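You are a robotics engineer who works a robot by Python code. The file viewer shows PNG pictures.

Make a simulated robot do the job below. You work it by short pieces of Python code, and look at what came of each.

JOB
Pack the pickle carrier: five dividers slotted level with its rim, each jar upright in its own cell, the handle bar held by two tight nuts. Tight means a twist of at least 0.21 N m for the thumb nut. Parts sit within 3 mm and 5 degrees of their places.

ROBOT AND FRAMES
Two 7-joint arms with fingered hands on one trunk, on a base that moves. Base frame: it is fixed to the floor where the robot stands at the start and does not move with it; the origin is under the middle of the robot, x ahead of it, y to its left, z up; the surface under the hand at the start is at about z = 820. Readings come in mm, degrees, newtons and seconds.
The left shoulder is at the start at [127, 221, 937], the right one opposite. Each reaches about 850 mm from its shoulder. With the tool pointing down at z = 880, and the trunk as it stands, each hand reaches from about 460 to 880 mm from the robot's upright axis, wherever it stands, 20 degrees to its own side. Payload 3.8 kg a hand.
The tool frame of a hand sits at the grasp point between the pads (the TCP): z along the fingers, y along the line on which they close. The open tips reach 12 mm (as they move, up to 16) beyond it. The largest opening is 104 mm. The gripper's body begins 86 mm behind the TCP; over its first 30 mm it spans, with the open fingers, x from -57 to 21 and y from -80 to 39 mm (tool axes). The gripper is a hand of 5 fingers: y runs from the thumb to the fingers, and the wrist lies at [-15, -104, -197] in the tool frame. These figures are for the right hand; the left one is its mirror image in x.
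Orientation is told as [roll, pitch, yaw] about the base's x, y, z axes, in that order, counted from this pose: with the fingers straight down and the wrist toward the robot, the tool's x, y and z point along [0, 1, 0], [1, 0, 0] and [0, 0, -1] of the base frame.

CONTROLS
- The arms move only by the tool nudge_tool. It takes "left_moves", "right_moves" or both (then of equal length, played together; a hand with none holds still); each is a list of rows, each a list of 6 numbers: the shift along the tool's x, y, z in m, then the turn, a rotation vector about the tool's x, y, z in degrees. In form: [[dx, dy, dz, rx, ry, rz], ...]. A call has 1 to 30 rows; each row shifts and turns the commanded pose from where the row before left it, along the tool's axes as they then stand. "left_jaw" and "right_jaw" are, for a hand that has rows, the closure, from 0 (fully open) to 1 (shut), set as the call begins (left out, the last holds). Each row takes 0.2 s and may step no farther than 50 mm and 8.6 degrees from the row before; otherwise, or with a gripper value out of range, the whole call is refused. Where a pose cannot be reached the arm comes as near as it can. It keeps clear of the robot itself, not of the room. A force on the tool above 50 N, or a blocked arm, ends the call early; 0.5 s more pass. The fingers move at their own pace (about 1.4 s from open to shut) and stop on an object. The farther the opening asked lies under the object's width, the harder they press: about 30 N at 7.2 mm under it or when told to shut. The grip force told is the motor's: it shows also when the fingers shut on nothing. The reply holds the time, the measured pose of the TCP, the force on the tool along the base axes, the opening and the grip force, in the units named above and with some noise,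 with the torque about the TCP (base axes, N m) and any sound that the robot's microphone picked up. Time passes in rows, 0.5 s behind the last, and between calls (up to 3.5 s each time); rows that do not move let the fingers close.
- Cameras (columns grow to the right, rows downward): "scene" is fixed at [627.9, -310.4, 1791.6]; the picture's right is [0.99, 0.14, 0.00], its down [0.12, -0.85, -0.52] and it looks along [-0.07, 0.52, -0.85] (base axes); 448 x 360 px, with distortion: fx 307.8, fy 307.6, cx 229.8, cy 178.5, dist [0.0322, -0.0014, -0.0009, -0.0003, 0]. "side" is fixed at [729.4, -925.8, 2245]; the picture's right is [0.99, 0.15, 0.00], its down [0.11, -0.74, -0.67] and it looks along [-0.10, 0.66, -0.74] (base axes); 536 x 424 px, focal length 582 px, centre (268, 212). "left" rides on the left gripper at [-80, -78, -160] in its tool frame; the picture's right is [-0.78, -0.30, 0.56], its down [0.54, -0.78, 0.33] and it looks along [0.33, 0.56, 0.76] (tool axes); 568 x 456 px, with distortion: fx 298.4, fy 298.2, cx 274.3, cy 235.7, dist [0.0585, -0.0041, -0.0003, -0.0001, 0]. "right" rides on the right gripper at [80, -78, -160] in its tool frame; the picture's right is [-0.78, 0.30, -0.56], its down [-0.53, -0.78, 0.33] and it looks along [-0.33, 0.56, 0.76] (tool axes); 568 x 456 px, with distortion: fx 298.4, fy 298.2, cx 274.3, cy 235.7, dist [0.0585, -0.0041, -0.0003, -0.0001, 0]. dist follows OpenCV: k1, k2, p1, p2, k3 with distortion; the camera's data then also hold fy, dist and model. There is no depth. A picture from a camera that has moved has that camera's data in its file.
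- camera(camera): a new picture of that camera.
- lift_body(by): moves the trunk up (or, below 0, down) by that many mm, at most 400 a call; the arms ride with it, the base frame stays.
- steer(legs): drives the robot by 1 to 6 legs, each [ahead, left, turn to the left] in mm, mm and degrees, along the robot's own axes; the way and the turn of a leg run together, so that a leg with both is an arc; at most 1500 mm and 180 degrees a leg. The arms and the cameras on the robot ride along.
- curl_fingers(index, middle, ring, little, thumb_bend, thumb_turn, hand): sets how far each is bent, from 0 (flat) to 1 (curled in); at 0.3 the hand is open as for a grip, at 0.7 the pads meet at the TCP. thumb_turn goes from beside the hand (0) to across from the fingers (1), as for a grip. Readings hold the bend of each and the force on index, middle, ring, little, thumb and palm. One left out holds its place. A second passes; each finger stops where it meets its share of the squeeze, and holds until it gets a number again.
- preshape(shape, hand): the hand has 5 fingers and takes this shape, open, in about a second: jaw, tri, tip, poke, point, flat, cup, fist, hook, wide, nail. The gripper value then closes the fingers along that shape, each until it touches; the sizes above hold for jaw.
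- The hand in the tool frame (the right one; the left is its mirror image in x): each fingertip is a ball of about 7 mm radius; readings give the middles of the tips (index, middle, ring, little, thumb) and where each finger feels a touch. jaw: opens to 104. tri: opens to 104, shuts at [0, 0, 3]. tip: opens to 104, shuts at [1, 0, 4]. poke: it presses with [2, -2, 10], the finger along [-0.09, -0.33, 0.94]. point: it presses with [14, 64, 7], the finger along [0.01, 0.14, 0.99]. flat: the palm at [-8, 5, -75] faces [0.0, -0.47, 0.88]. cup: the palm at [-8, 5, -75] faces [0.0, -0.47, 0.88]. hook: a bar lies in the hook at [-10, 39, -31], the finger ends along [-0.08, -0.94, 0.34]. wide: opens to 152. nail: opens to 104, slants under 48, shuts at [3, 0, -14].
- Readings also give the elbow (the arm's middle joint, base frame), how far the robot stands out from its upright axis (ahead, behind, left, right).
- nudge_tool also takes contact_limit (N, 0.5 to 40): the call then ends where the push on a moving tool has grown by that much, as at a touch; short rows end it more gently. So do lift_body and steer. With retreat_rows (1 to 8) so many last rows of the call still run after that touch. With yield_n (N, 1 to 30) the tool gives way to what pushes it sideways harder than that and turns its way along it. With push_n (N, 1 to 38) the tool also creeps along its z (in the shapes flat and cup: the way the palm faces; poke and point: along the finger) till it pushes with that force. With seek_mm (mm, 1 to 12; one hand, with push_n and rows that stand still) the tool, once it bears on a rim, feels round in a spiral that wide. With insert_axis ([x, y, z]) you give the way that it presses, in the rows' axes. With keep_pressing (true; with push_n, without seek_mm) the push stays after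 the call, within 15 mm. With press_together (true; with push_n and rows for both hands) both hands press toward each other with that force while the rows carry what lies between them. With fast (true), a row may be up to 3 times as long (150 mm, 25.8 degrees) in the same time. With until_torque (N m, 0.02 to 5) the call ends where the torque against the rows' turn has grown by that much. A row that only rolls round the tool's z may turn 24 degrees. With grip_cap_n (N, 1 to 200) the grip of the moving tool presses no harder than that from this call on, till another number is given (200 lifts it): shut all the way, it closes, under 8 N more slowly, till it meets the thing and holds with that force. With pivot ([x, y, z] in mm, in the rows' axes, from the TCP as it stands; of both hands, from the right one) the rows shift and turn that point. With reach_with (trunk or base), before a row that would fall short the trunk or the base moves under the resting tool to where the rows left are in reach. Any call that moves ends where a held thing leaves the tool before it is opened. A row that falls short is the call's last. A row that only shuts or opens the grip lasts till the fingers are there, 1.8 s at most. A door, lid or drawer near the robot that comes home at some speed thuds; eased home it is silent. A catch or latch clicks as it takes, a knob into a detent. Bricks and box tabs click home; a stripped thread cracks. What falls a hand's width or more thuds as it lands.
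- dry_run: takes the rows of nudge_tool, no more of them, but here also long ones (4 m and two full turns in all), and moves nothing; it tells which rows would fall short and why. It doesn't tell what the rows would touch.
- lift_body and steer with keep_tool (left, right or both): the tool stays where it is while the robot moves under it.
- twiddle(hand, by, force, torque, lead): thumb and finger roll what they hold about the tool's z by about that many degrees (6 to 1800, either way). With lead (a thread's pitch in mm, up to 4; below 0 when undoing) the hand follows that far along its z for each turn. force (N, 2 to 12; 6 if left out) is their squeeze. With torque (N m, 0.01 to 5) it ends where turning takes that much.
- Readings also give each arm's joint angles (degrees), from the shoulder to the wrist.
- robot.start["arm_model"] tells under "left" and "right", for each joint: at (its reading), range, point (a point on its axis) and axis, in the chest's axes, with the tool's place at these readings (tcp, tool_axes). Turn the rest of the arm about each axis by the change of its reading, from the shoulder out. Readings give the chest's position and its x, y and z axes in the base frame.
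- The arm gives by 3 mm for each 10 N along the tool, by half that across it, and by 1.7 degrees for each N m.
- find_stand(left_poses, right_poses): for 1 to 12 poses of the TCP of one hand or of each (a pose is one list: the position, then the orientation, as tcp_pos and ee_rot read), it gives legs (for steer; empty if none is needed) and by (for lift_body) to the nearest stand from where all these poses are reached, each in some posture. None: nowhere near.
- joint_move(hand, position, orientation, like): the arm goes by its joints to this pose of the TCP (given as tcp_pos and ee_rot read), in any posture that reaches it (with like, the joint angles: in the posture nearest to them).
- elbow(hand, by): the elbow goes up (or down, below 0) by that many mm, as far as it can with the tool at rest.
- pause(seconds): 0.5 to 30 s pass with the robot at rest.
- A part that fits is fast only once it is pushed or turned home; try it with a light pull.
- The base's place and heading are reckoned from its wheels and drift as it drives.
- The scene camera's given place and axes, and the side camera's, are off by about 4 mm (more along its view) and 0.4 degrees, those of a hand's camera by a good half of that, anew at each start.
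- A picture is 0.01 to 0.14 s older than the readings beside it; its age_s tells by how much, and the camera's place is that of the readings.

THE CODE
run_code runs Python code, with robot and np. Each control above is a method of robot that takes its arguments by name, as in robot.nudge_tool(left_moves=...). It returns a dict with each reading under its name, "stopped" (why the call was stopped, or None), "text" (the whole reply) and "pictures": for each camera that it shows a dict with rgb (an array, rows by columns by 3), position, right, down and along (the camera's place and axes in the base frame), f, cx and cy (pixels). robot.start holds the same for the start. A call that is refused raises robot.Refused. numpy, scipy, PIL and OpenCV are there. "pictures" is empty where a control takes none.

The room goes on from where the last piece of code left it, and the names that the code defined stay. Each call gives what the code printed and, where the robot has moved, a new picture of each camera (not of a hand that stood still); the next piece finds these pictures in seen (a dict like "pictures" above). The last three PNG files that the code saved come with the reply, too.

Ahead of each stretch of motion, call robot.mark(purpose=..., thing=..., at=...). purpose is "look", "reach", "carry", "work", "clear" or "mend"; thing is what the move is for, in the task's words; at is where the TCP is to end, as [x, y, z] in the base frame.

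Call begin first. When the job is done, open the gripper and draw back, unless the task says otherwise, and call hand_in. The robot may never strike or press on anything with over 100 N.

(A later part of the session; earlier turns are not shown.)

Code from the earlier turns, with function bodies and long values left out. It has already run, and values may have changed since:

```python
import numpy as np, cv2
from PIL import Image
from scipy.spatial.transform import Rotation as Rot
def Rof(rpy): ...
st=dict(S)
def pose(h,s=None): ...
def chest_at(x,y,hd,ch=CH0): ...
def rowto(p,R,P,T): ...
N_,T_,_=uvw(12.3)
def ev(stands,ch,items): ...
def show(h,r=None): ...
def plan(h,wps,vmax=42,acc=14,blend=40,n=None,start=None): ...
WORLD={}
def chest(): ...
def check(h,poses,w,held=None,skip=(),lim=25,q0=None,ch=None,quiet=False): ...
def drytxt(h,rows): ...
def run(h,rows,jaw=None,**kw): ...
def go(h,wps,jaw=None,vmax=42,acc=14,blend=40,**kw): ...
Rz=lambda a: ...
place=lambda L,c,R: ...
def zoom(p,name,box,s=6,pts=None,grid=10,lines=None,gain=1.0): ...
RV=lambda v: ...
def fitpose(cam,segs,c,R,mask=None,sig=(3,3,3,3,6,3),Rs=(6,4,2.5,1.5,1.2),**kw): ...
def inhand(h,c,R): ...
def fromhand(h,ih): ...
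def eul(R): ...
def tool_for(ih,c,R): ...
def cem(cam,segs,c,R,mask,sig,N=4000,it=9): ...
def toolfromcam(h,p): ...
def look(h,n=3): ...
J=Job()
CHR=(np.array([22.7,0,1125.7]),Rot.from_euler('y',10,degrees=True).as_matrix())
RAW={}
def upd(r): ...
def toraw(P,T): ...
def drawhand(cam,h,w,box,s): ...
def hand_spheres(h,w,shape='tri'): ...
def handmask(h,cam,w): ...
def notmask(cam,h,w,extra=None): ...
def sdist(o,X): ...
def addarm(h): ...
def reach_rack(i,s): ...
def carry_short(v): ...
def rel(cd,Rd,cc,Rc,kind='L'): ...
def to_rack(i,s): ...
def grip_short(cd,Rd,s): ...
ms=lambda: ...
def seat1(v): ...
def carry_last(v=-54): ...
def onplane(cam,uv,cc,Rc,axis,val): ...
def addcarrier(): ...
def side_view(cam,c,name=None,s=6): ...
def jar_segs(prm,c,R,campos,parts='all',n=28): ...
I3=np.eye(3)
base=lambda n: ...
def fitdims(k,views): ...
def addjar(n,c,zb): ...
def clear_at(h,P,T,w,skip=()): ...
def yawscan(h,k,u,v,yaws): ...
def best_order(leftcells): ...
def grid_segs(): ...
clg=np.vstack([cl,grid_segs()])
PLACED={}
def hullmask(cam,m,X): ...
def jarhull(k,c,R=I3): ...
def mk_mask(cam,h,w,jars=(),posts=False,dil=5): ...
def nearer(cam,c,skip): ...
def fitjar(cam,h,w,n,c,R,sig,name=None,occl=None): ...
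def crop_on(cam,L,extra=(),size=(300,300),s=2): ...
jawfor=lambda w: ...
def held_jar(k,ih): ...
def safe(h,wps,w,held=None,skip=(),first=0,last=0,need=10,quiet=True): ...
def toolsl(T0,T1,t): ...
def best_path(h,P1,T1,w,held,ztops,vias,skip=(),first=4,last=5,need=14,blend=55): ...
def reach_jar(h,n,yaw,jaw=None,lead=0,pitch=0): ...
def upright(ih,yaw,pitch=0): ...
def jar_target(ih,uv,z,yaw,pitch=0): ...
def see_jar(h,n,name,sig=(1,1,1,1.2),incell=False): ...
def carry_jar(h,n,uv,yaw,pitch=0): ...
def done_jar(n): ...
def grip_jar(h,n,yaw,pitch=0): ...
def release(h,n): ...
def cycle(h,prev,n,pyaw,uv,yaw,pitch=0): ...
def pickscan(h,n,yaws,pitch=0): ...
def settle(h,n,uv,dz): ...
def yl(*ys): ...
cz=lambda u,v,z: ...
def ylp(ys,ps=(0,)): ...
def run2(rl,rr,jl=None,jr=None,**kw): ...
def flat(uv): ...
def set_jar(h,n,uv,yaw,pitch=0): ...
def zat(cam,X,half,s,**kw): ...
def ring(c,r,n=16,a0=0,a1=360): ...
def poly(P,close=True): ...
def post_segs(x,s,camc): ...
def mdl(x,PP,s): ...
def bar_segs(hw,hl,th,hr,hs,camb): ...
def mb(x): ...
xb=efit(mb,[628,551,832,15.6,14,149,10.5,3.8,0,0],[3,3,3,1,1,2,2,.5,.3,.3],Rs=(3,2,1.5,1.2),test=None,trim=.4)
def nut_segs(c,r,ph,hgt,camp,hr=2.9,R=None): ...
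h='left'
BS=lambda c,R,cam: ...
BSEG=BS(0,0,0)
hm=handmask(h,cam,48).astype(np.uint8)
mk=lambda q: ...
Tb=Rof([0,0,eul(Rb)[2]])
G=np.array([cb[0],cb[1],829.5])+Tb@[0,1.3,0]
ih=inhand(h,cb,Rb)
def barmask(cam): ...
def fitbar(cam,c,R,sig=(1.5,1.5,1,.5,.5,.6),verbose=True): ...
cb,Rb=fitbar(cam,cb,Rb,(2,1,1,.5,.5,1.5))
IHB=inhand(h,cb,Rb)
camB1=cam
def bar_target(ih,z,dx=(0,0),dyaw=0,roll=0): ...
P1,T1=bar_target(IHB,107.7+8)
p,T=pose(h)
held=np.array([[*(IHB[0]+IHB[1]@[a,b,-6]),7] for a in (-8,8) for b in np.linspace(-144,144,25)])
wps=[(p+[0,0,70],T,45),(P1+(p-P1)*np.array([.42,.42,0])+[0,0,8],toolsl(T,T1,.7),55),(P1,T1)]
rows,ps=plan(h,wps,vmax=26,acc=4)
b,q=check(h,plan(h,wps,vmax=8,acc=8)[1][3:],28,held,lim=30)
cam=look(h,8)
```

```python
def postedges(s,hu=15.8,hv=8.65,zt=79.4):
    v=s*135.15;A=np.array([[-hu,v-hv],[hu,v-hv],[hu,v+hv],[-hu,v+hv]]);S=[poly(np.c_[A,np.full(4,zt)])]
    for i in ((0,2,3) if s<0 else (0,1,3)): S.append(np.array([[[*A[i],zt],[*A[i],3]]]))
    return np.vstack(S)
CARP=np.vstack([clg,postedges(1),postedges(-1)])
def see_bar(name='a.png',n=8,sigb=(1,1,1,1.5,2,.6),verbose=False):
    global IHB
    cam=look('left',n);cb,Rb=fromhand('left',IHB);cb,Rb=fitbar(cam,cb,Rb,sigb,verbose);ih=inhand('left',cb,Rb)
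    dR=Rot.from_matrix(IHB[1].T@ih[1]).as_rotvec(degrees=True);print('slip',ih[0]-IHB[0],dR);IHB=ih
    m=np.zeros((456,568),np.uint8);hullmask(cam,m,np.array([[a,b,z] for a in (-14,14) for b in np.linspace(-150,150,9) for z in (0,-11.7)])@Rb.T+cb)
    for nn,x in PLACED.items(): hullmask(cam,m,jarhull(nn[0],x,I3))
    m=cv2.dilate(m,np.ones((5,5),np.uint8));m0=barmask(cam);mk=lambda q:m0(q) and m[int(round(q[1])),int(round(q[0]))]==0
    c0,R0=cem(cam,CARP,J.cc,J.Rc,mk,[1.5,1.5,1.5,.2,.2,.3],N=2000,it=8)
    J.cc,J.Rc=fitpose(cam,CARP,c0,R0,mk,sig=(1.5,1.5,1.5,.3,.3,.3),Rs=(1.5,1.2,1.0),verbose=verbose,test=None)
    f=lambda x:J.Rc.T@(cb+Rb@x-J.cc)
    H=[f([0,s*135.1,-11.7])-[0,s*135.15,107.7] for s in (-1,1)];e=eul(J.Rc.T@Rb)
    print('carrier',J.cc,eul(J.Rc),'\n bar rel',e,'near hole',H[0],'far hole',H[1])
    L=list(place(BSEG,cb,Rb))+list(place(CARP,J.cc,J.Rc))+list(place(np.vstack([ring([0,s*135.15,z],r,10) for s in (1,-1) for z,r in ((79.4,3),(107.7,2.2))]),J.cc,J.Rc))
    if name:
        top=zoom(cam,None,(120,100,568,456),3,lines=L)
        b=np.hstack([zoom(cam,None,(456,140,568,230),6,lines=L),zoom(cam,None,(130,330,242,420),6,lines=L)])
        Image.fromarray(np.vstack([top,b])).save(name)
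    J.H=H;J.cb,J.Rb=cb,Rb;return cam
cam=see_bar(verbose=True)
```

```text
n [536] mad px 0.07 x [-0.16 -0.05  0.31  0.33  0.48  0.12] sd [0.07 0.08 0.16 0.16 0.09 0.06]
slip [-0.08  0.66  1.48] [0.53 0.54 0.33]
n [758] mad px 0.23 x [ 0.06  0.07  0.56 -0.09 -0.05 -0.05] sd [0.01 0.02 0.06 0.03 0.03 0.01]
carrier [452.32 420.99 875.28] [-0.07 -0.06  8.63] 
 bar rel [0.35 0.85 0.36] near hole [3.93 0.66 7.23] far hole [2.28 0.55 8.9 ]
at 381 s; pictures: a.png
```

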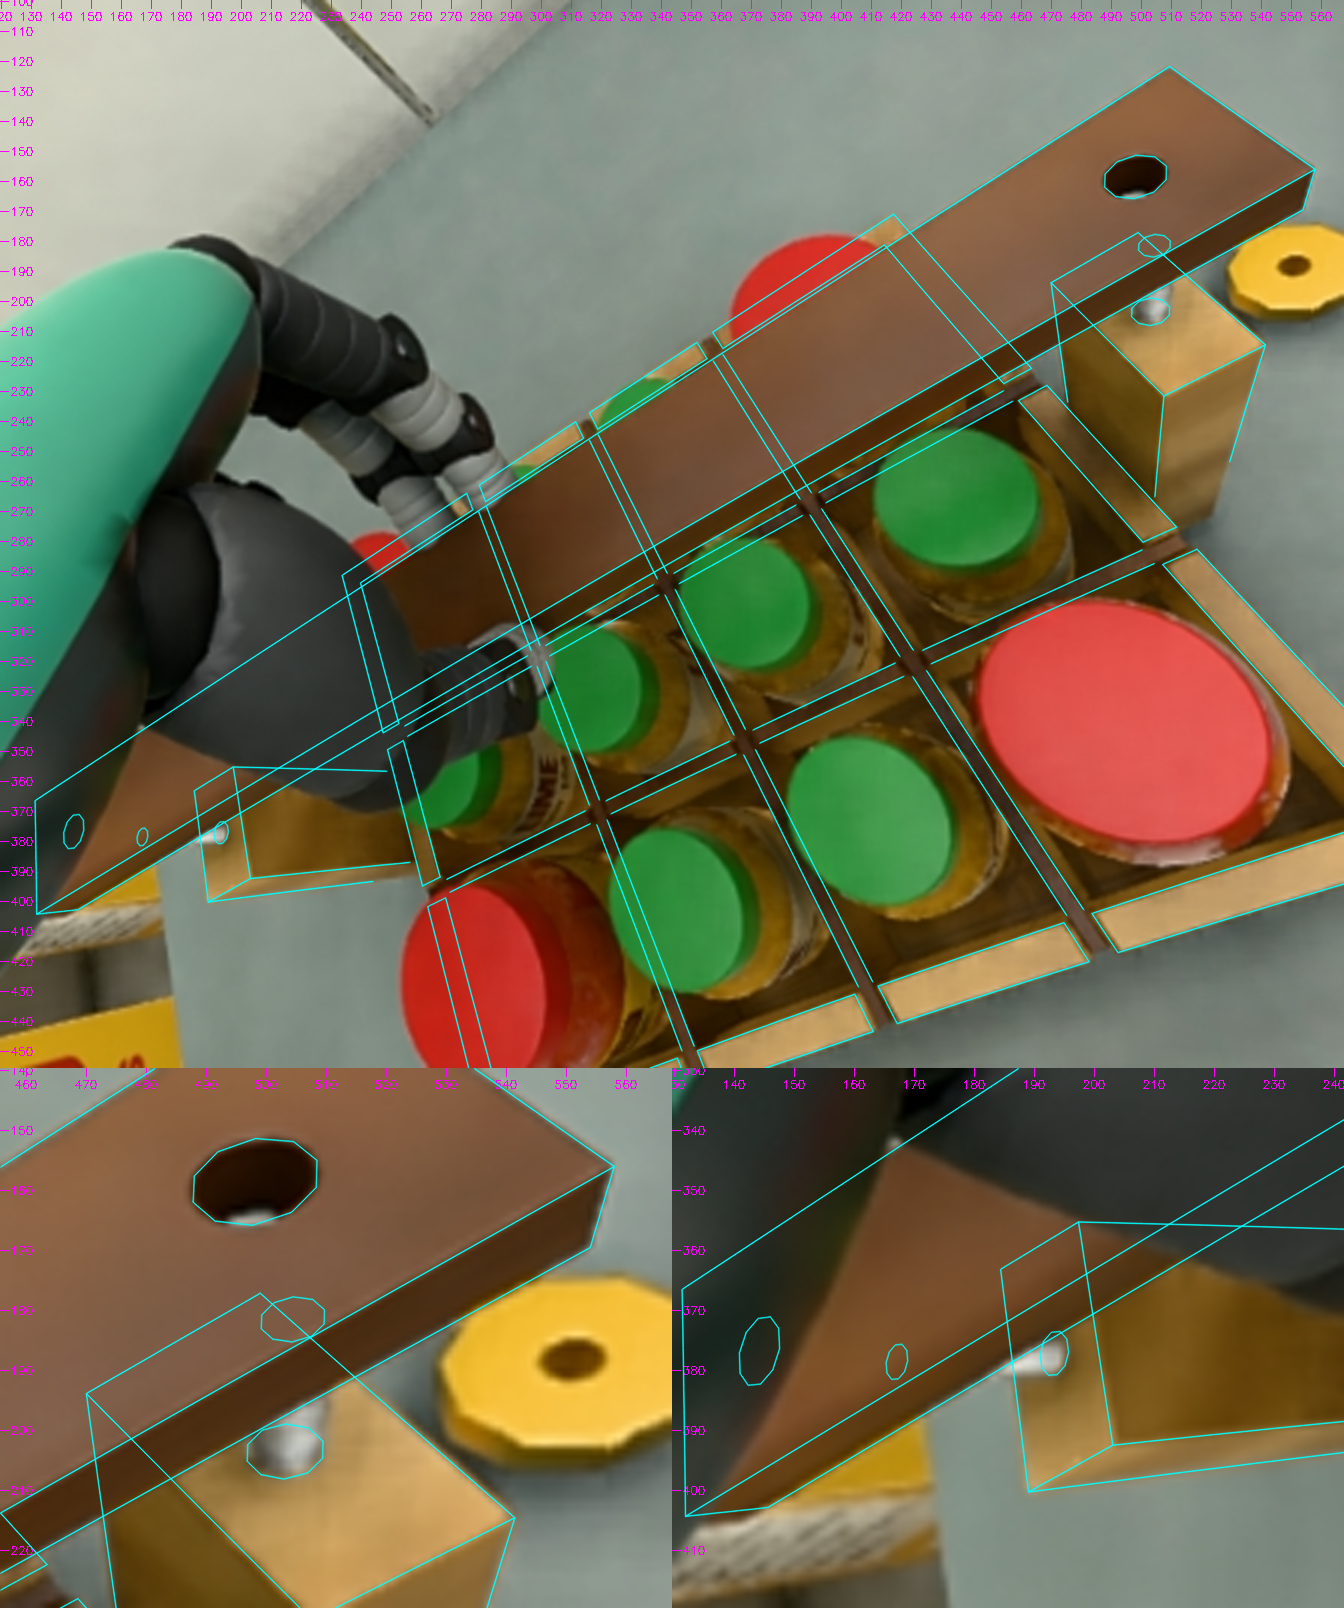

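```python
P1,T1=bar_target(IHB,107.7+2.5)
r=go(h,[(P1,T1)],vmax=3,acc=2);show(h)
cam=see_bar()
```

```text
left pos [451.3, 422.0, 998.9] rot [-0.4, -0.5, 8.1] F [0.9, 0.2, -0.8] M [-0.01, -0.03, -0.01] w 23.7 gf 13.1 ff [7.2, 6.4, 0.0, 0.0, 13.5, 0.0]
   q [-12.8, 79.8, 40.5, 134.4, 70.6, -81.0, 41.7] elbow [78.9, 580.5, 1085.1] stopped None
slip [-0.16 -0.18 -0.51] [ 0.33 -0.12  0.12]
carrier [452.29 420.91 875.13] [-0.09 -0.    8.63] 
 bar rel [ 0.64 -0.21  0.49] near hole [ 1.15 -0.12  1.16] far hole [-1.15 -0.25  4.2 ]
at 382 s; pictures: scene, left, side, a.png
```

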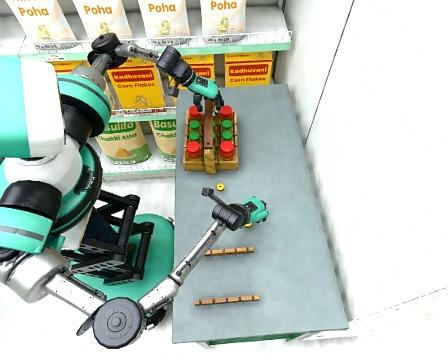

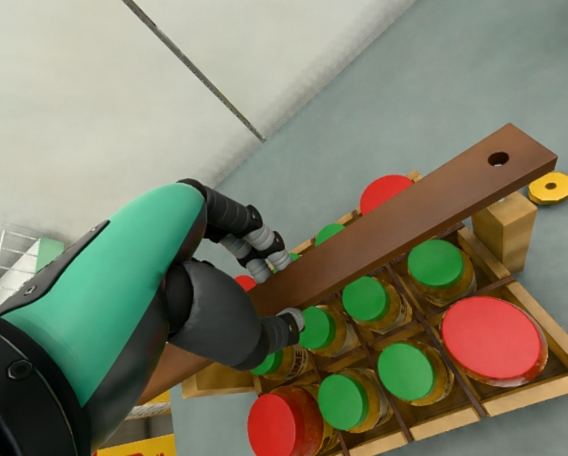

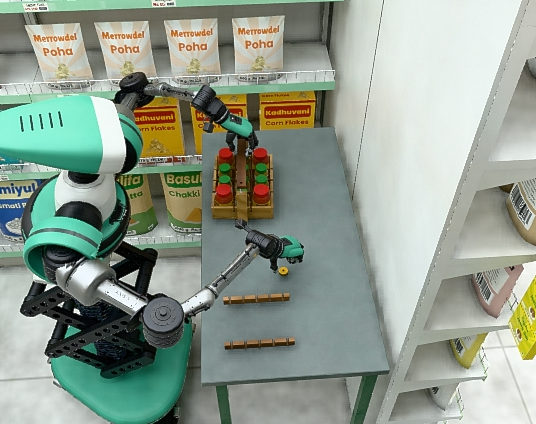

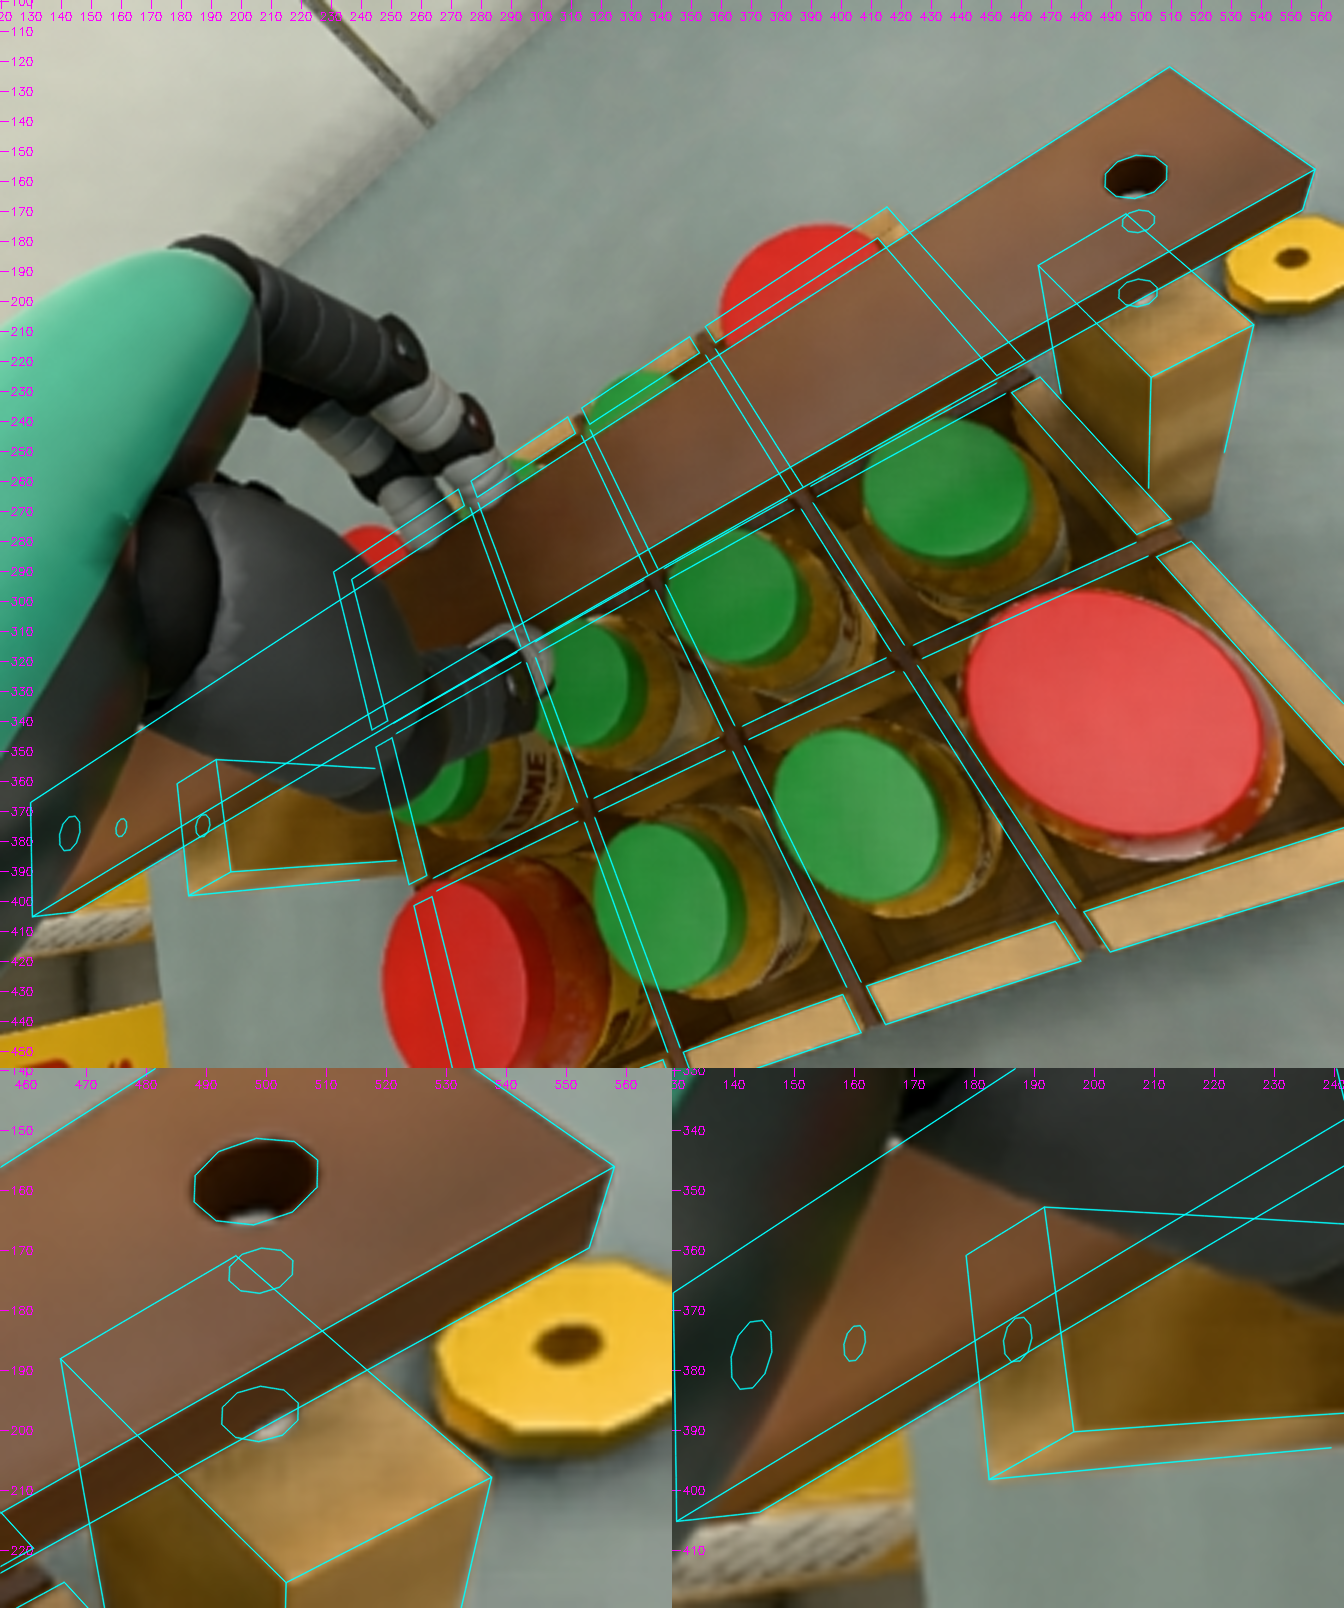

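```python
camB2=cam
P,T=toolfromcam('left',camB1);cb1,Rb1=fitbar(camB1,P+T@np.array([.51,-.58,.1]),T@(Rof([0.018,-0.224,15.356]).T@Rz(15.99)),(1,1,1,.5,.5,.5));IH1=(T.T@(cb1-P),T.T@Rb1)
P2,T2=toolfromcam('left',camB2)
L1=place(BSEG,cb1,Rb1);L2=place(BSEG,P2+T2@IH1[0],T2@IH1[1])
Image.fromarray(np.vstack([np.hstack([zoom(c,None,(130,335,215,410),8,lines=L,gain=1.5),zoom(c,None,(483,112,568,187),8,lines=L,gain=1.5)]) for c,L in ((camB1,L1),(camB2,L2))])).save('a.png')
for k in range(4):
    cb,Rb=fitbar(camB2,P2+T2@IH1[0],T2@IH1[1],(1,1,1,.7,1.5,.4));ih=(T2.T@(cb-P2),T2.T@Rb)
    f=lambda x:J.Rc.T@(cb+Rb@x-J.cc)
    print(ih[0]-IH1[0],Rot.from_matrix(IH1[1].T@ih[1]).as_rotvec(degrees=True),[f([0,s*135.1,-11.7])-[0,s*135.15,107.7] for s in (-1,1)])
```

```text
n [551] mad px 0.06 x [ 0.18 -0.2  -0.5   0.03 -0.03  0.01] sd [0.05 0.07 0.12 0.12 0.08 0.05]
n [541] mad px 0.07 x [ 0.31 -0.38 -0.99 -0.07 -1.   -0.03] sd [0.07 0.08 0.14 0.14 0.09 0.06]
[-0.23  0.48  0.95] [0.86 0.43 0.45] [array([ 1.14, -0.11,  1.17]), array([-1.15, -0.24,  4.21])]
n [540] mad px 0.06 x [ 0.25 -0.31 -0.86 -0.15 -0.78 -0.06] sd [0.06 0.08 0.14 0.14 0.09 0.06]
[-0.23  0.48  0.96] [0.86 0.43 0.45] [array([ 1.15, -0.12,  1.17]), array([-1.15, -0.24,  4.19])]
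n [540] mad px 0.06 x [ 0.3  -0.36 -0.97 -0.09 -1.13 -0.04] sd [0.07 0.08 0.14 0.14 0.09 0.06]
[-0.23  0.49  1.  ] [0.84 0.42 0.45] [array([ 1.15, -0.12,  1.16]), array([-1.12, -0.24,  4.12])]
n [540] mad px 0.06 x [ 0.28 -0.35 -0.94 -0.13 -0.91 -0.04] sd [0.07 0.08 0.14 0.14 0.09 0.06]
[-0.24  0.48  0.97] [0.86 0.42 0.45] [array([ 1.15, -0.12,  1.16]), array([-1.15, -0.24,  4.19])]
at 382 s; pictures: a.png
```

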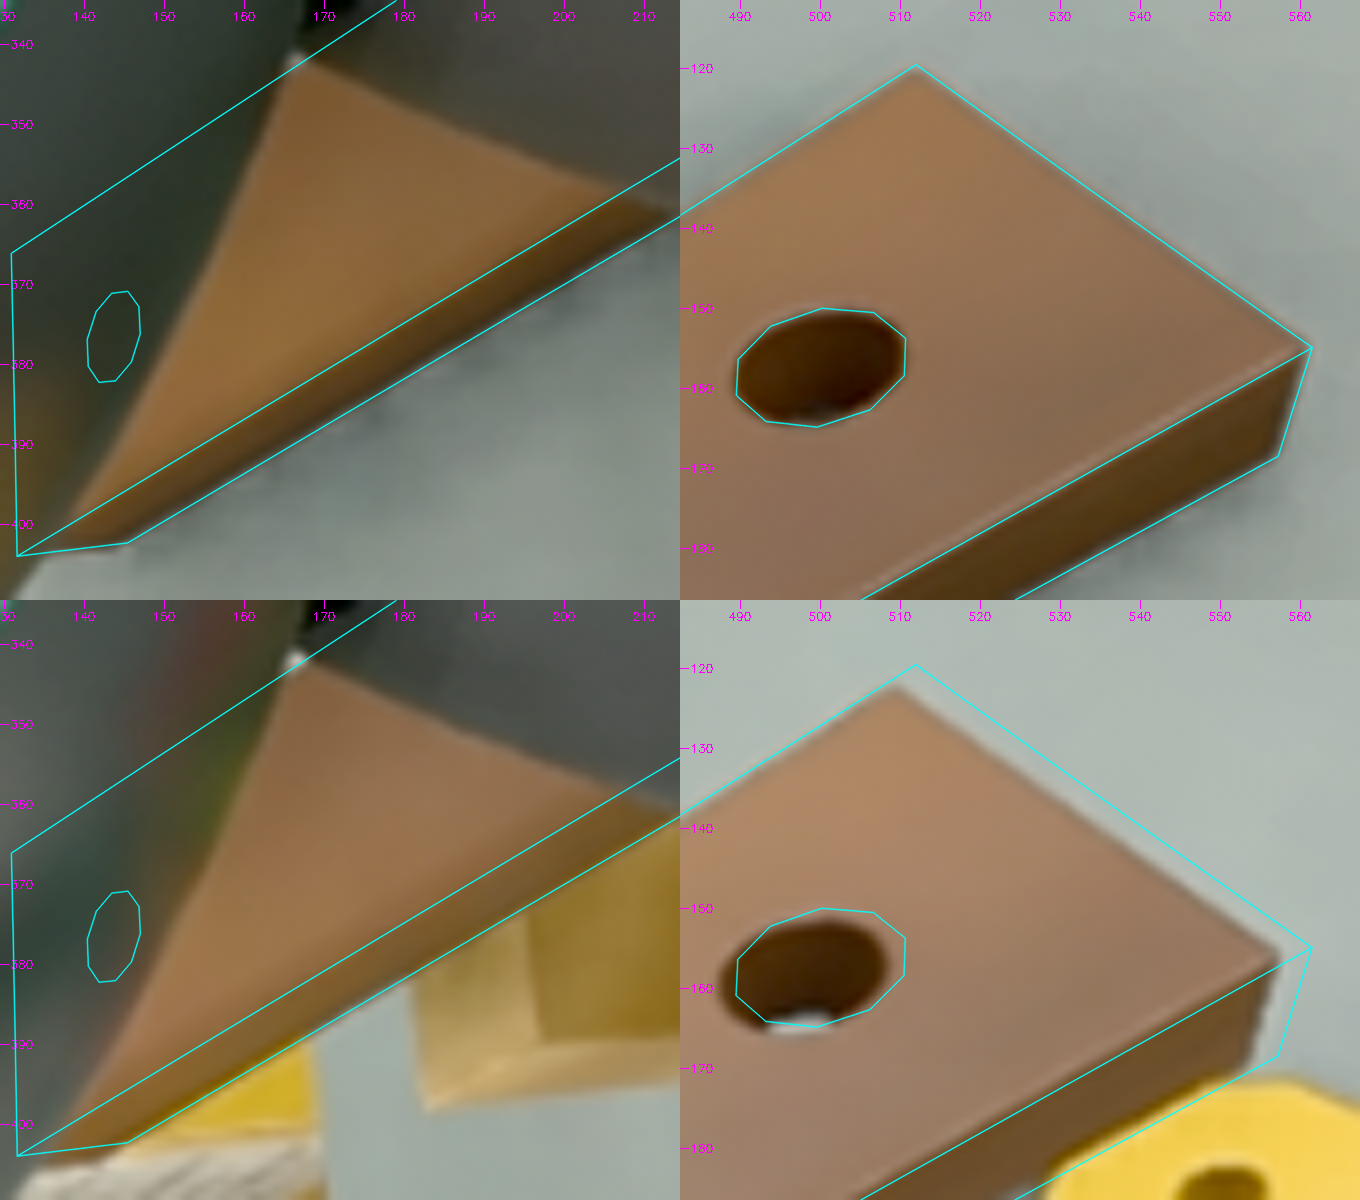

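```python
P1,T1=bar_target(IHB,107.7+1.8,roll=.25)
p,T=pose(h);r=run(h,[[float(x) for x in rowto(p,T,P1,T1)]]);show(h)
cam=see_bar(None)
```

```text
left pos [451.5, 420.7, 997.3] rot [-0.9, -0.4, 7.6] F [-0.7, -0.3, -0.6] M [0.01, -0.02, 0.02] w 23.7 gf 13.8 ff [7.3, 6.4, 0.1, 0.0, 13.5, 0.1]
   q [-12.8, 79.1, 40.5, 134.3, 70.9, -80.7, 40.8] elbow [72.9, 578.7, 1082.5] stopped None
slip [0.08 0.03 0.09] [-0.08 -0.01 -0.04]
carrier [452.42 421.42 875.13] [-0.06 -0.02  8.67] 
 bar rel [ 0.07 -0.16 -0.07] near hole [-0.14 -0.3   1.55] far hole [ 0.17 -0.4   1.88]
at 383 s; pictures: scene, side
```

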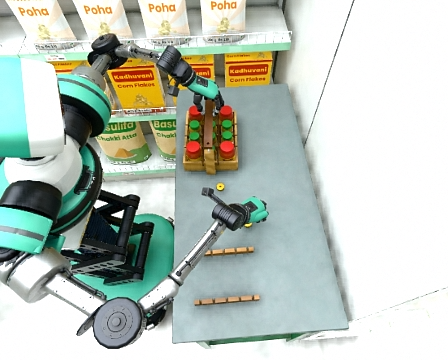

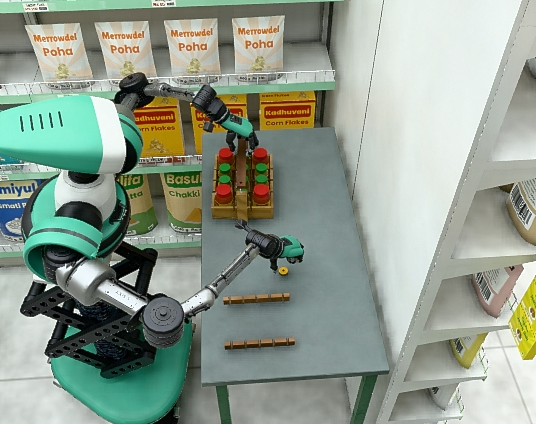

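```python
p,T=pose(h)
r=go(h,[(p+J.Rc@[0,.3,-10],T)],vmax=2,acc=2,contact_limit=2.5);show(h)
cam=see_bar()
```

```text
left pos [452.8, 421.7, 987.4] rot [-0.8, -0.4, 7.6] F [-0.4, -1.4, -0.4] M [-0.02, 0.03, 0.02] w 23.7 gf 14.5 ff [7.1, 6.6, 0.1, 0.0, 13.8, 0.0]
   q [-13.7, 78.0, 39.6, 134.7, 69.2, -80.0, 40.7] elbow [74.4, 578.3, 1076.1] stopped None
slip [-0.04 -0.09 -0.35] [0.26 0.12 0.14]
carrier [451.39 421.62 875.95] [0.01 0.05 8.6 ] 
 bar rel [ 0.29 -0.08  0.09] near hole [-0.02  0.09 -8.86] far hole [-0.44 -0.02 -7.48]
at 385 s; pictures: scene, left, side, a.png
```

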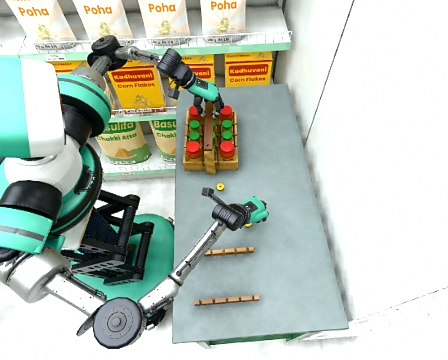

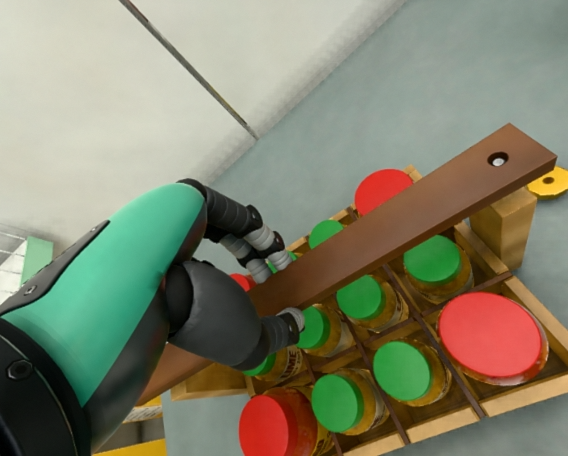

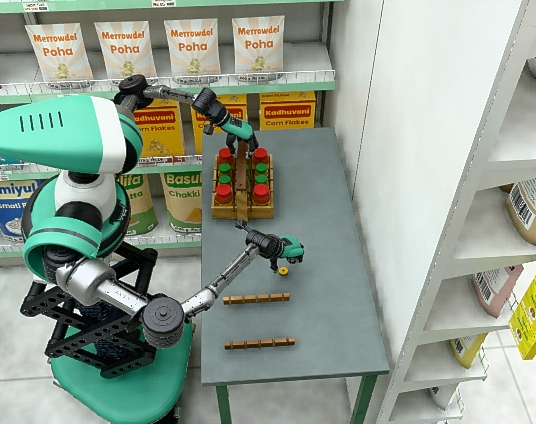

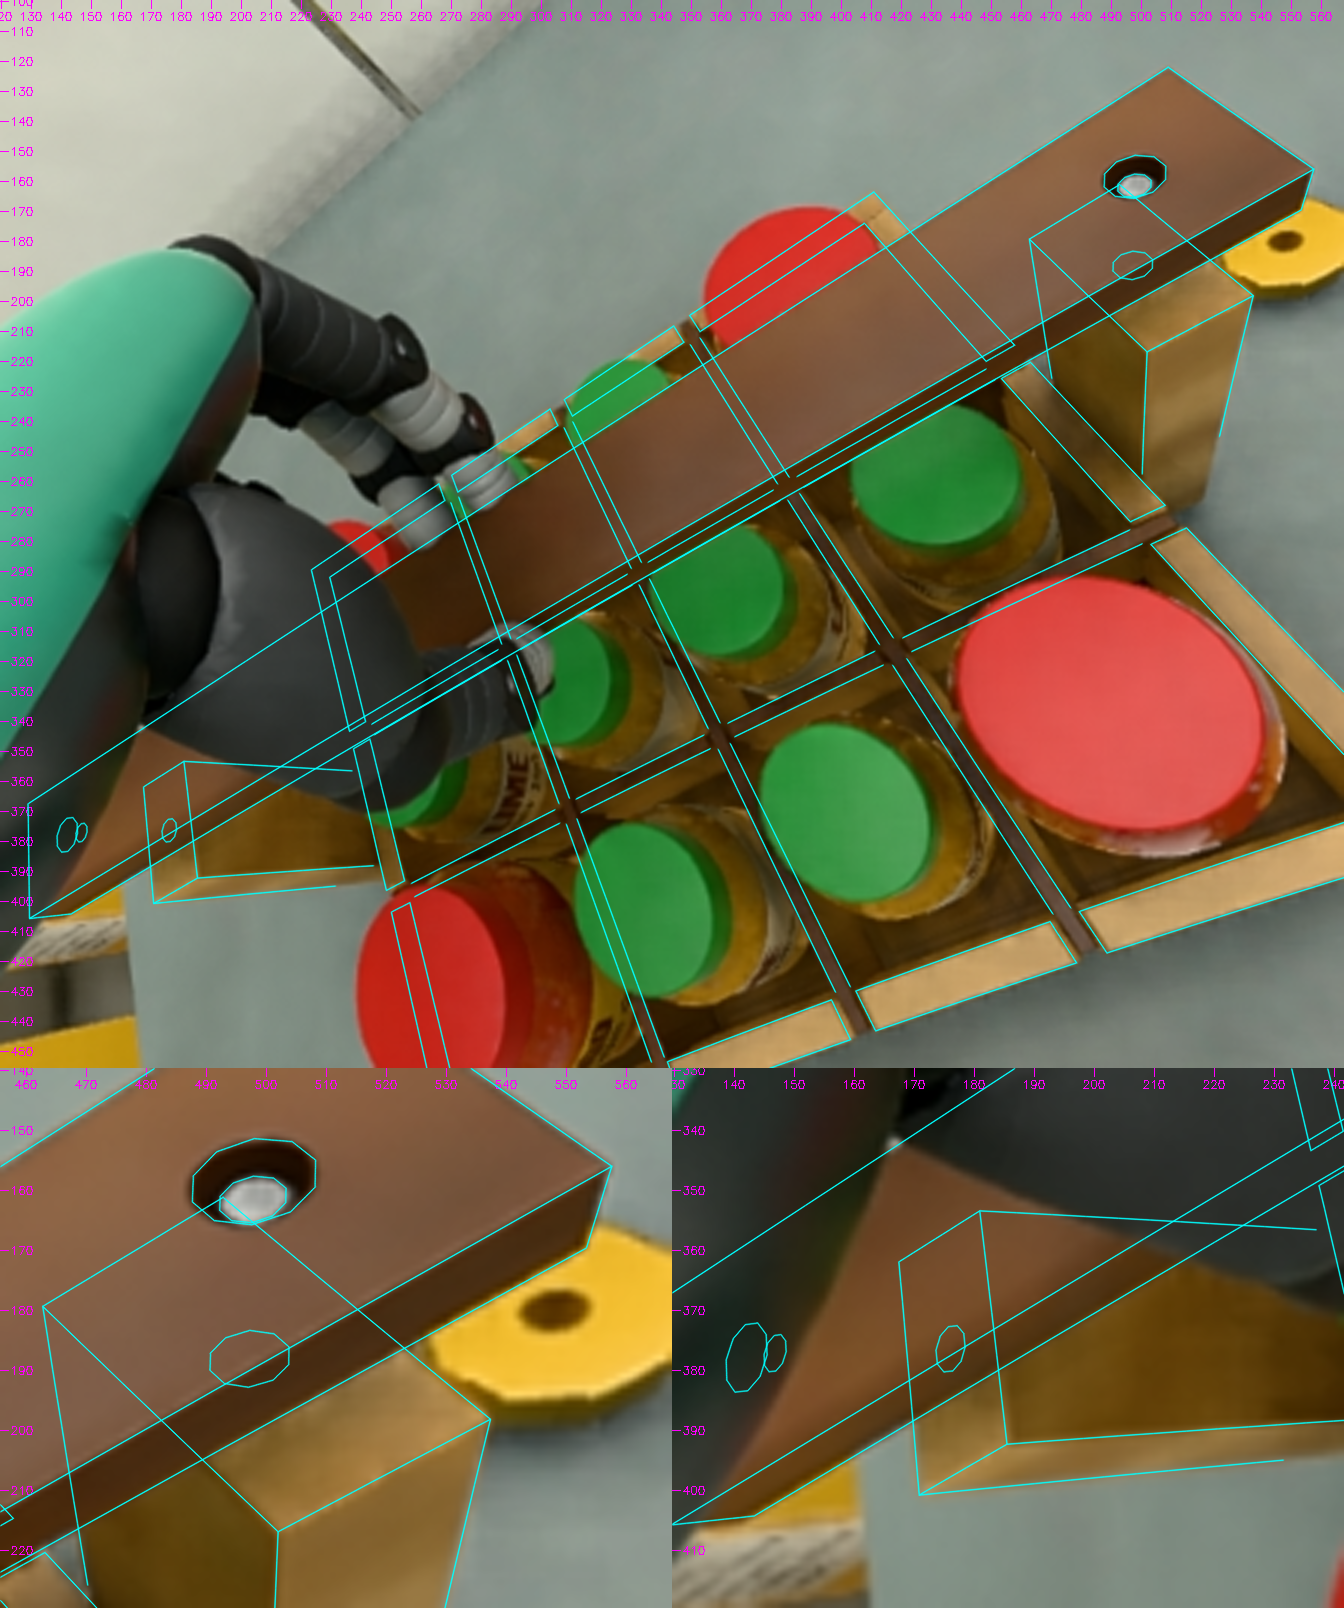

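```python
p,T=pose(h)
r=go(h,[(p+[0,0,-23],T)],vmax=4,acc=3,contact_limit=3);show(h)
cam=see_bar()
```

```text
STOPPED stopped in row 7 (left hand): the force on the tool changed by as much as was asked; the commanded pose now lies on the row's line, as far along as the tool got
left pos [452.6, 421.7, 967.0] rot [-0.8, -0.4, 7.7] F [0.9, 0.0, 0.2] M [-0.02, -0.04, 0.01] w 23.3 gf 14.4 ff [7.5, 6.7, 0.0, 0.0, 13.9, 0.0]
   q [-15.4, 76.1, 37.5, 135.3, 65.6, -78.0, 40.5] elbow [70.0, 573.3, 1067.9] stopped stopped in row 7 (left hand): the force on the tool changed by as much as was asked; the commanded pose now lies on the row's line, as far along as the tool got
slip [-0.14 -0.05 -0.15] [-0.22 -0.5   0.31]
carrier [452.77 420.59 874.88] [-0.19 -0.12  8.52] 
 bar rel [ 0.23 -0.48  0.47] near hole [  1.83   0.08 -29.55] far hole [ -0.4   -0.03 -28.46]
at 387 s; pictures: scene, left, side, a.png
```

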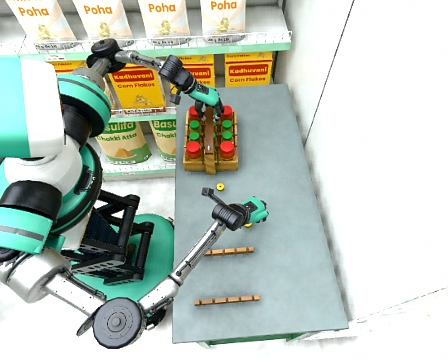

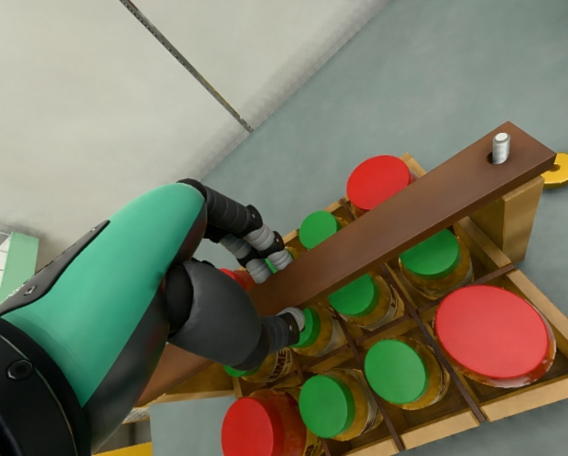

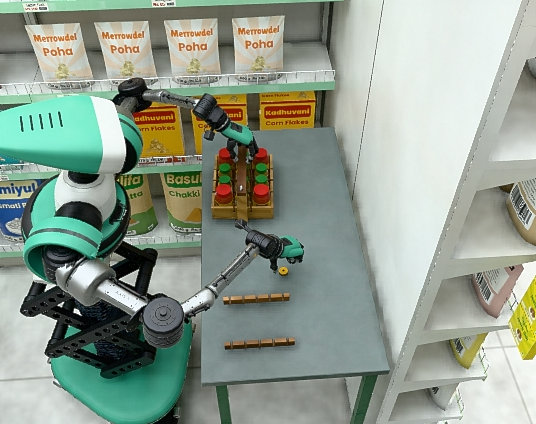

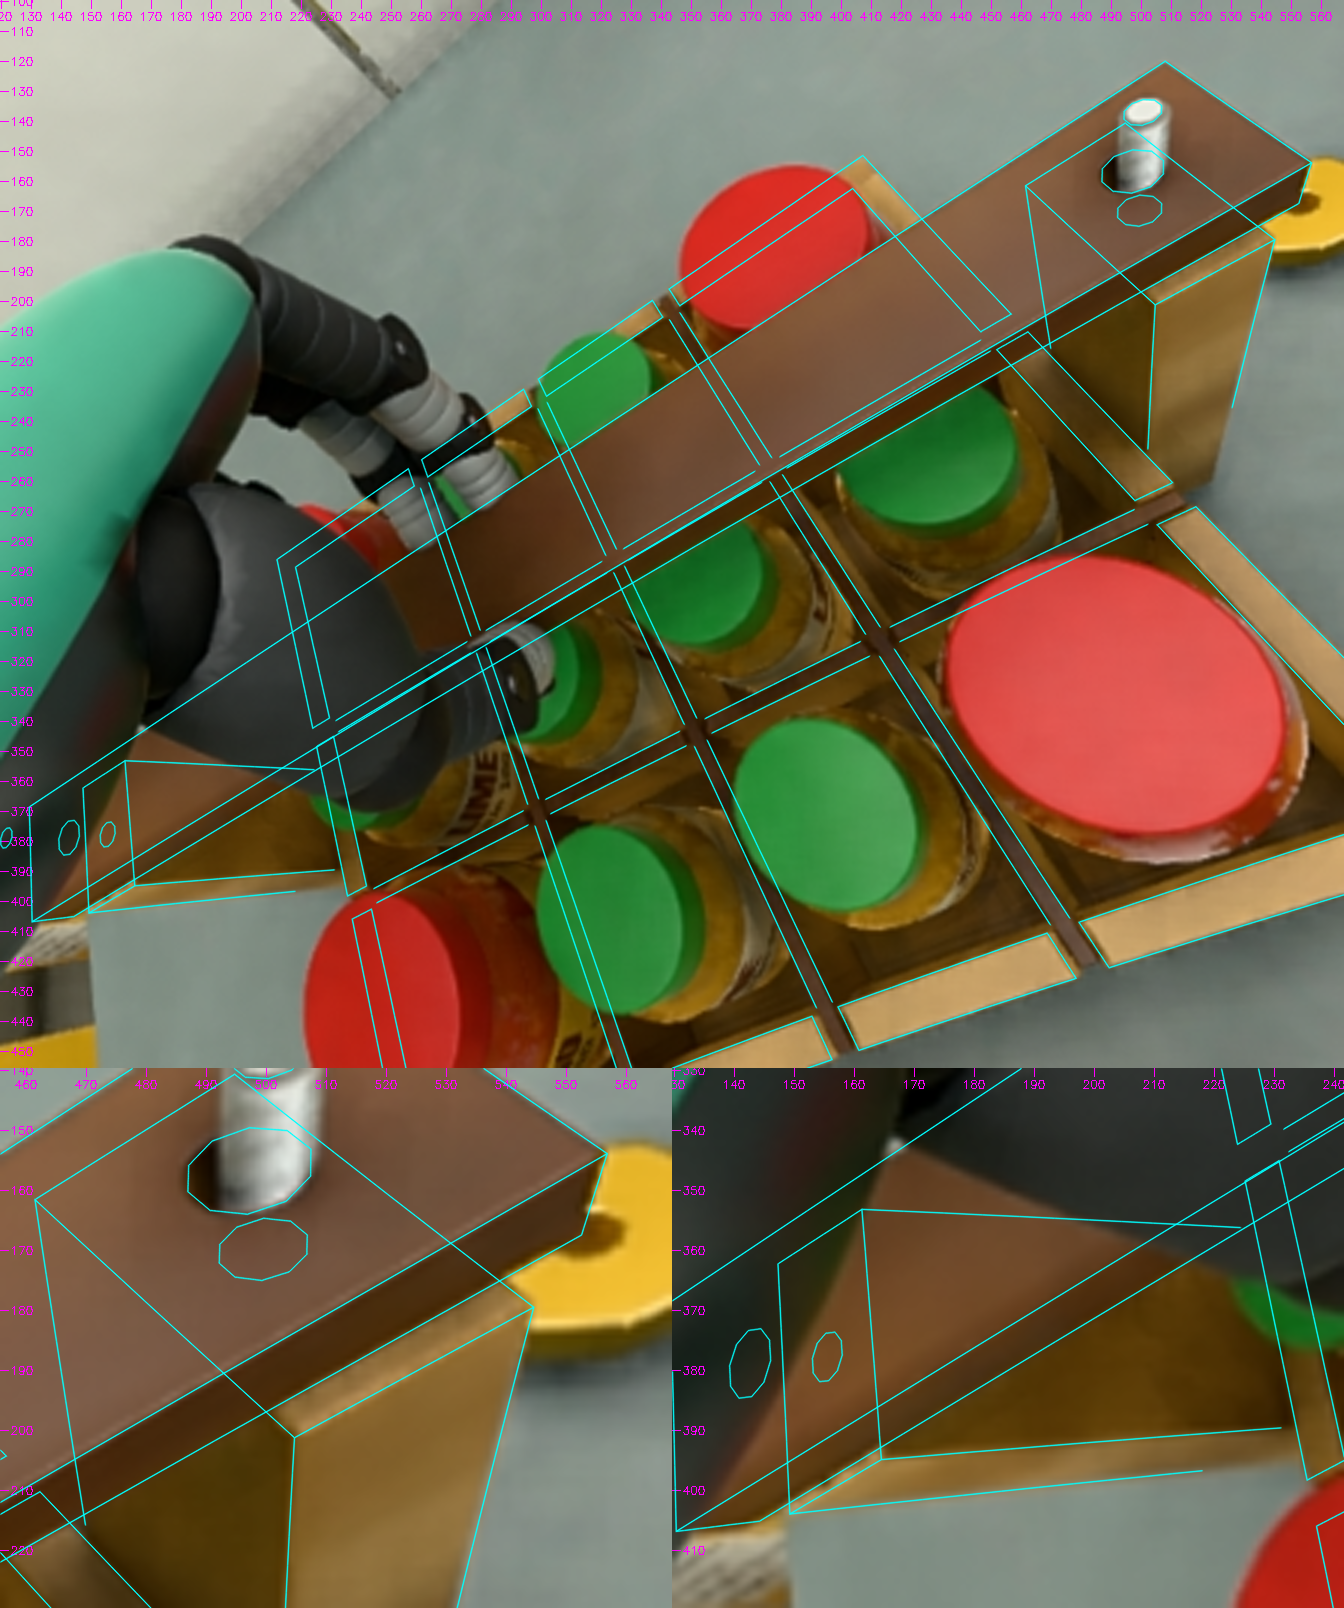

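```python
CC=np.array([452.4,421.0,875.]);RC=Rz(8.62)
WORLD['bar']=('box',CC+[0,0,85.2],8.62,np.array([14,150,6.]))
NA=np.array([517.6,227.7,831.5]);ch=chest()
print(WORLD['stud-1'],WORLD['post-1'])
for y in (-60,-40,-20,0,10,20,30,41,59,77):
    T=Rof([0,0,y]);d=clear_at('left',NA,T,45,skip=('table',))
    q0=np.array(st['left_joint angles'],float);P0,T0=pose('left')
    ps=plan('left',[(P0+[0,0,50],T0),(np.array([520,200,1015]),T),(NA,T)],vmax=25,acc=25)[1]
    print(y,round(d[0]),d[1],end=' ');check('left',ps,45,lim=22,skip=('table',))
```

```text
('cyl', array([474.89, 287.43]), 3.2, np.float64(952.5), np.float64(983.0)) ('box', array([474.89, 287.43, 887.  ]), 8.9, array([15.5,  9. , 66.5]))
-60 -26 bar 25 rows; q [-54. 130.  41. 110. 118. -24. -29.] elbow [ 264.  512. 1196.] margin (10, 4, 0) err 0.0 near {'bar': (-25.6, 24, (15, -58, -136)), 'stud-1': (-16.4, 24, (15, -58, -136)), 'post-1': (-22.5, 24, (15, -58, -136)), 'R4l': (21.9, 24, (15, -58, -136))}
-40 -39 bar 20 rows; q [-50. 131.  38. 118.  73. -22.  32.] elbow [ 261.  510. 1208.] margin (10, 4, 0) err 0.0 near {'bar': (-38.7, 19, (15, -58, -136)), 'stud-1': (-29.7, 19, (15, -58, -136)), 'post-1': (-25.7, 19, (15, -58, -136))}
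-20 -30 bar 19 rows; q [-52. 132.  40. 123.  49. -36.  72.] elbow [ 267.  506. 1205.] margin (10, 4, 0) err 0.0 near {'bar': (-30.0, 18, (15, -58, -136)), 'stud-1': (-16.6, 18, (15, -58, -136)), 'post-1': (-19.1, 18, (15, -58, -136))}
0 -12 bar 18 rows; q [-54. 137.  43. 125.  46. -52.  96.] elbow [ 286.  488. 1207.] margin (10, 4, 0) err 0.0 near {'bar': (-12.0, 17, (15, -58, -136)), 'post-1': (-6.4, 17, (36, -35, -118)), 'stud-1': (-0.0, 17, (36, -35, -118))}
10 -6 bar 18 rows; q [-55. 140.  45. 124.  48. -59. 106.] elbow [ 297.  477. 1207.] margin (7, 2, 17) err 0.0 near {'bar': (-5.6, 17, (36, -35, -118)), 'post-1': (-0.7, 17, (36, -35, -118)), 'stud-1': (5.4, 17, (36, -35, -118)), 'wv-1': (21.5, 17, (43, 17, -43))}
20 1 bar 18 rows; q [-57. 143.  48. 123.  51. -67. 114.] elbow [ 309.  464. 1204.] margin (4, 2, 17) err 0.0 near {'bar': (-1.3, 16, (36, -10, -104)), 'post-1': (1.2, 17, (36, -10, -104)), 'other': (7.7, 15, (-83, -83, -167)), 'stud-1': (12.9, 17, (36, -35, -118)), 'wv-1': (19.4, 17, (43, 17, -43))}
30 4 post-1 19 rows; q [-59. 146.  50. 121.  56. -73. 121.] elbow [ 320.  451. 1201.] margin (1, 2, 11) err 0.0 near {'bar': (1.6, 17, (36, -10, -104)), 'post-1': (3.5, 18, (36, 15, -90)), 'other': (-11.8, 16, (-83, -83, -167)), 'stud-1': (14.3, 17, (36, -10, -104)), 'wv-1': (18.6, 18, (43, 17, -43)), 'D+': (19.9, 18, (43, 17, -43))}
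41 -1 post-1 19 rows; q [-63. 147.  55. 118.  60. -81. 128.] elbow [ 328.  445. 1187.] margin (0, 2, 10) err 6.7 near {'bar': (1.5, 16, (36, 15, -90)), 'post-1': (-0.8, 18, (36, 15, -90)), 'other': (-26.4, 16, (-83, -83, -167)), 'stud-1': (17.0, 16, (36, 15, -90)), 'wv-1': (19.3, 18, (43, 17, -43)), 'D+': (20.3, 18, (43, 17, -43))}
59 0 post-1 21 rows; q [-66. 147.  61. 111.  67. -92. 139.] elbow [ 332.  444. 1175.] margin (0, 2, 11) err 36.6 near {'bar': (0.8, 18, (36, 15, -90)), 'post-1': (0.0, 20, (36, 15, -90)), 'other': (-1.8, 18, (-83, -83, -167)), 'stud-1': (14.3, 19, (36, 15, -90)), 'wv-1': (20.6, 20, (11, 48, -30))}
77 7 post-1 25 rows; q [-66. 147.  62. 104.  76. -98. 152.] elbow [ 332.  443. 1175.] margin (0, 2, 13) err 70.9 near {'bar': (7.9, 22, (36, 15, -90)), 'other': (-21.3, 23, (15, -104, -197)), 'post-1': (7.3, 24, (36, 15, -90)), 'stud-1': (18.4, 23, (36, 15, -90)), 'wv-1': (15.8, 24, (11, 48, -30)), 'D+': (19.3, 24, (11, 48, -30))}
at 387 s; pictures: none, as the robot has not moved
```

```python
NBp=np.array([628.5,102.8,831.5])
for y in (-56.5,-20.5):
    T=Rof([0,0,y]);P0,T0=pose('left')
    ps=plan('left',[(P0+[0,0,50],T0),(np.array([620,150,1000]),T),(NBp,T)],vmax=25,acc=25)[1]
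    print(y,end=' ');check('left',ps,45,lim=22,skip=('table','other'))
SF=CC+RC@[0,135.15,100]
IT3={'F%d'%y:('r',SF,yl(y)) for y in (50,65,80,95,110)}
IT3.update({'Fh%d'%y:('r',SF+[0,0,35],yl(y)) for y in (65,80)})
IT3.update({'nutA':('r',NA,yl(41,77))})
stands=[(52.5,57,3.9)]+[(x,y,hd) for x in (50,65) for y in (110,140,170) for hd in (12,18,24)]
o=ev(stands,CHR,IT3)
print('%-16s'%'', ' '.join('%6s'%k for k in o),' shoulder t')
for i,s in enumerate(stands):
    c=chest_at(*s,CHR);print('%-16s'%str(s),' '.join('%6.0f'%o[k][i] for k in o),round((c[0]+c[1]@[39.6,221,0])@T_))
```

```text
-56.5 24 rows; q [-66. 147.  59.  83. 115. -29. -16.] elbow [ 332.  444. 1174.] margin (0, 2, 17) err 98.2 near {'bar': (12.2, 0, (0, -29, 3))}
-20.5 22 rows; q [-66. 147.  61.  93.  63. -41.  62.] elbow [ 332.  444. 1175.] margin (0, 2, 14) err 101.4 near {'bar': (12.2, 0, (0, -29, 3))}
                    F50    F65    F80    F95   F110   Fh65   Fh80   nutA  shoulder t
(52.5, 57, 3.9)    -314   -282   -342   -369   -429   -277   -359     39 254
(50, 110, 12)      -131   -109   -111   -112   -137   -115   -120     38 317
(50, 110, 18)       -35      2      2    -27   -100      1      1     33 323
(50, 110, 24)         8     12     13     11      6     11     12     27 326
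(50, 140, 12)       -45      1      1    -42   -109      0      0     35 347
(50, 140, 18)         7     10     11      9      4      9     10     29 352
(50, 140, 24)        15     19     20     19     16     18     19     24 355
(50, 170, 12)         5      8      9      7      2      8      8     32 376
(50, 170, 18)        14     17     18     17     13     16     17     26 381
(50, 170, 24)        22     25     27     26     23     25     26     21 384
(65, 110, 12)      -128   -103   -101   -129   -114   -108   -109     35 314
(65, 110, 18)       -35      2      3      1    -84      1      2     30 320
(65, 110, 24)         8     11     13     12      8     11     12     24 323
(65, 140, 12)       -45      1      1    -28    -89      0      1     32 344
(65, 140, 18)         6     10     11     10      6      9     10     26 349
(65, 140, 24)        15     18     20     19     16     18     19     21 352
(65, 170, 12)         5      8      9      8      4      8      9     29 373
(65, 170, 18)        13     16     18     17     14     16     17     23 378
(65, 170, 24)        21     24     26     26     24     24     26     18 381
at 387 s; pictures: none, as the robot has not moved
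```

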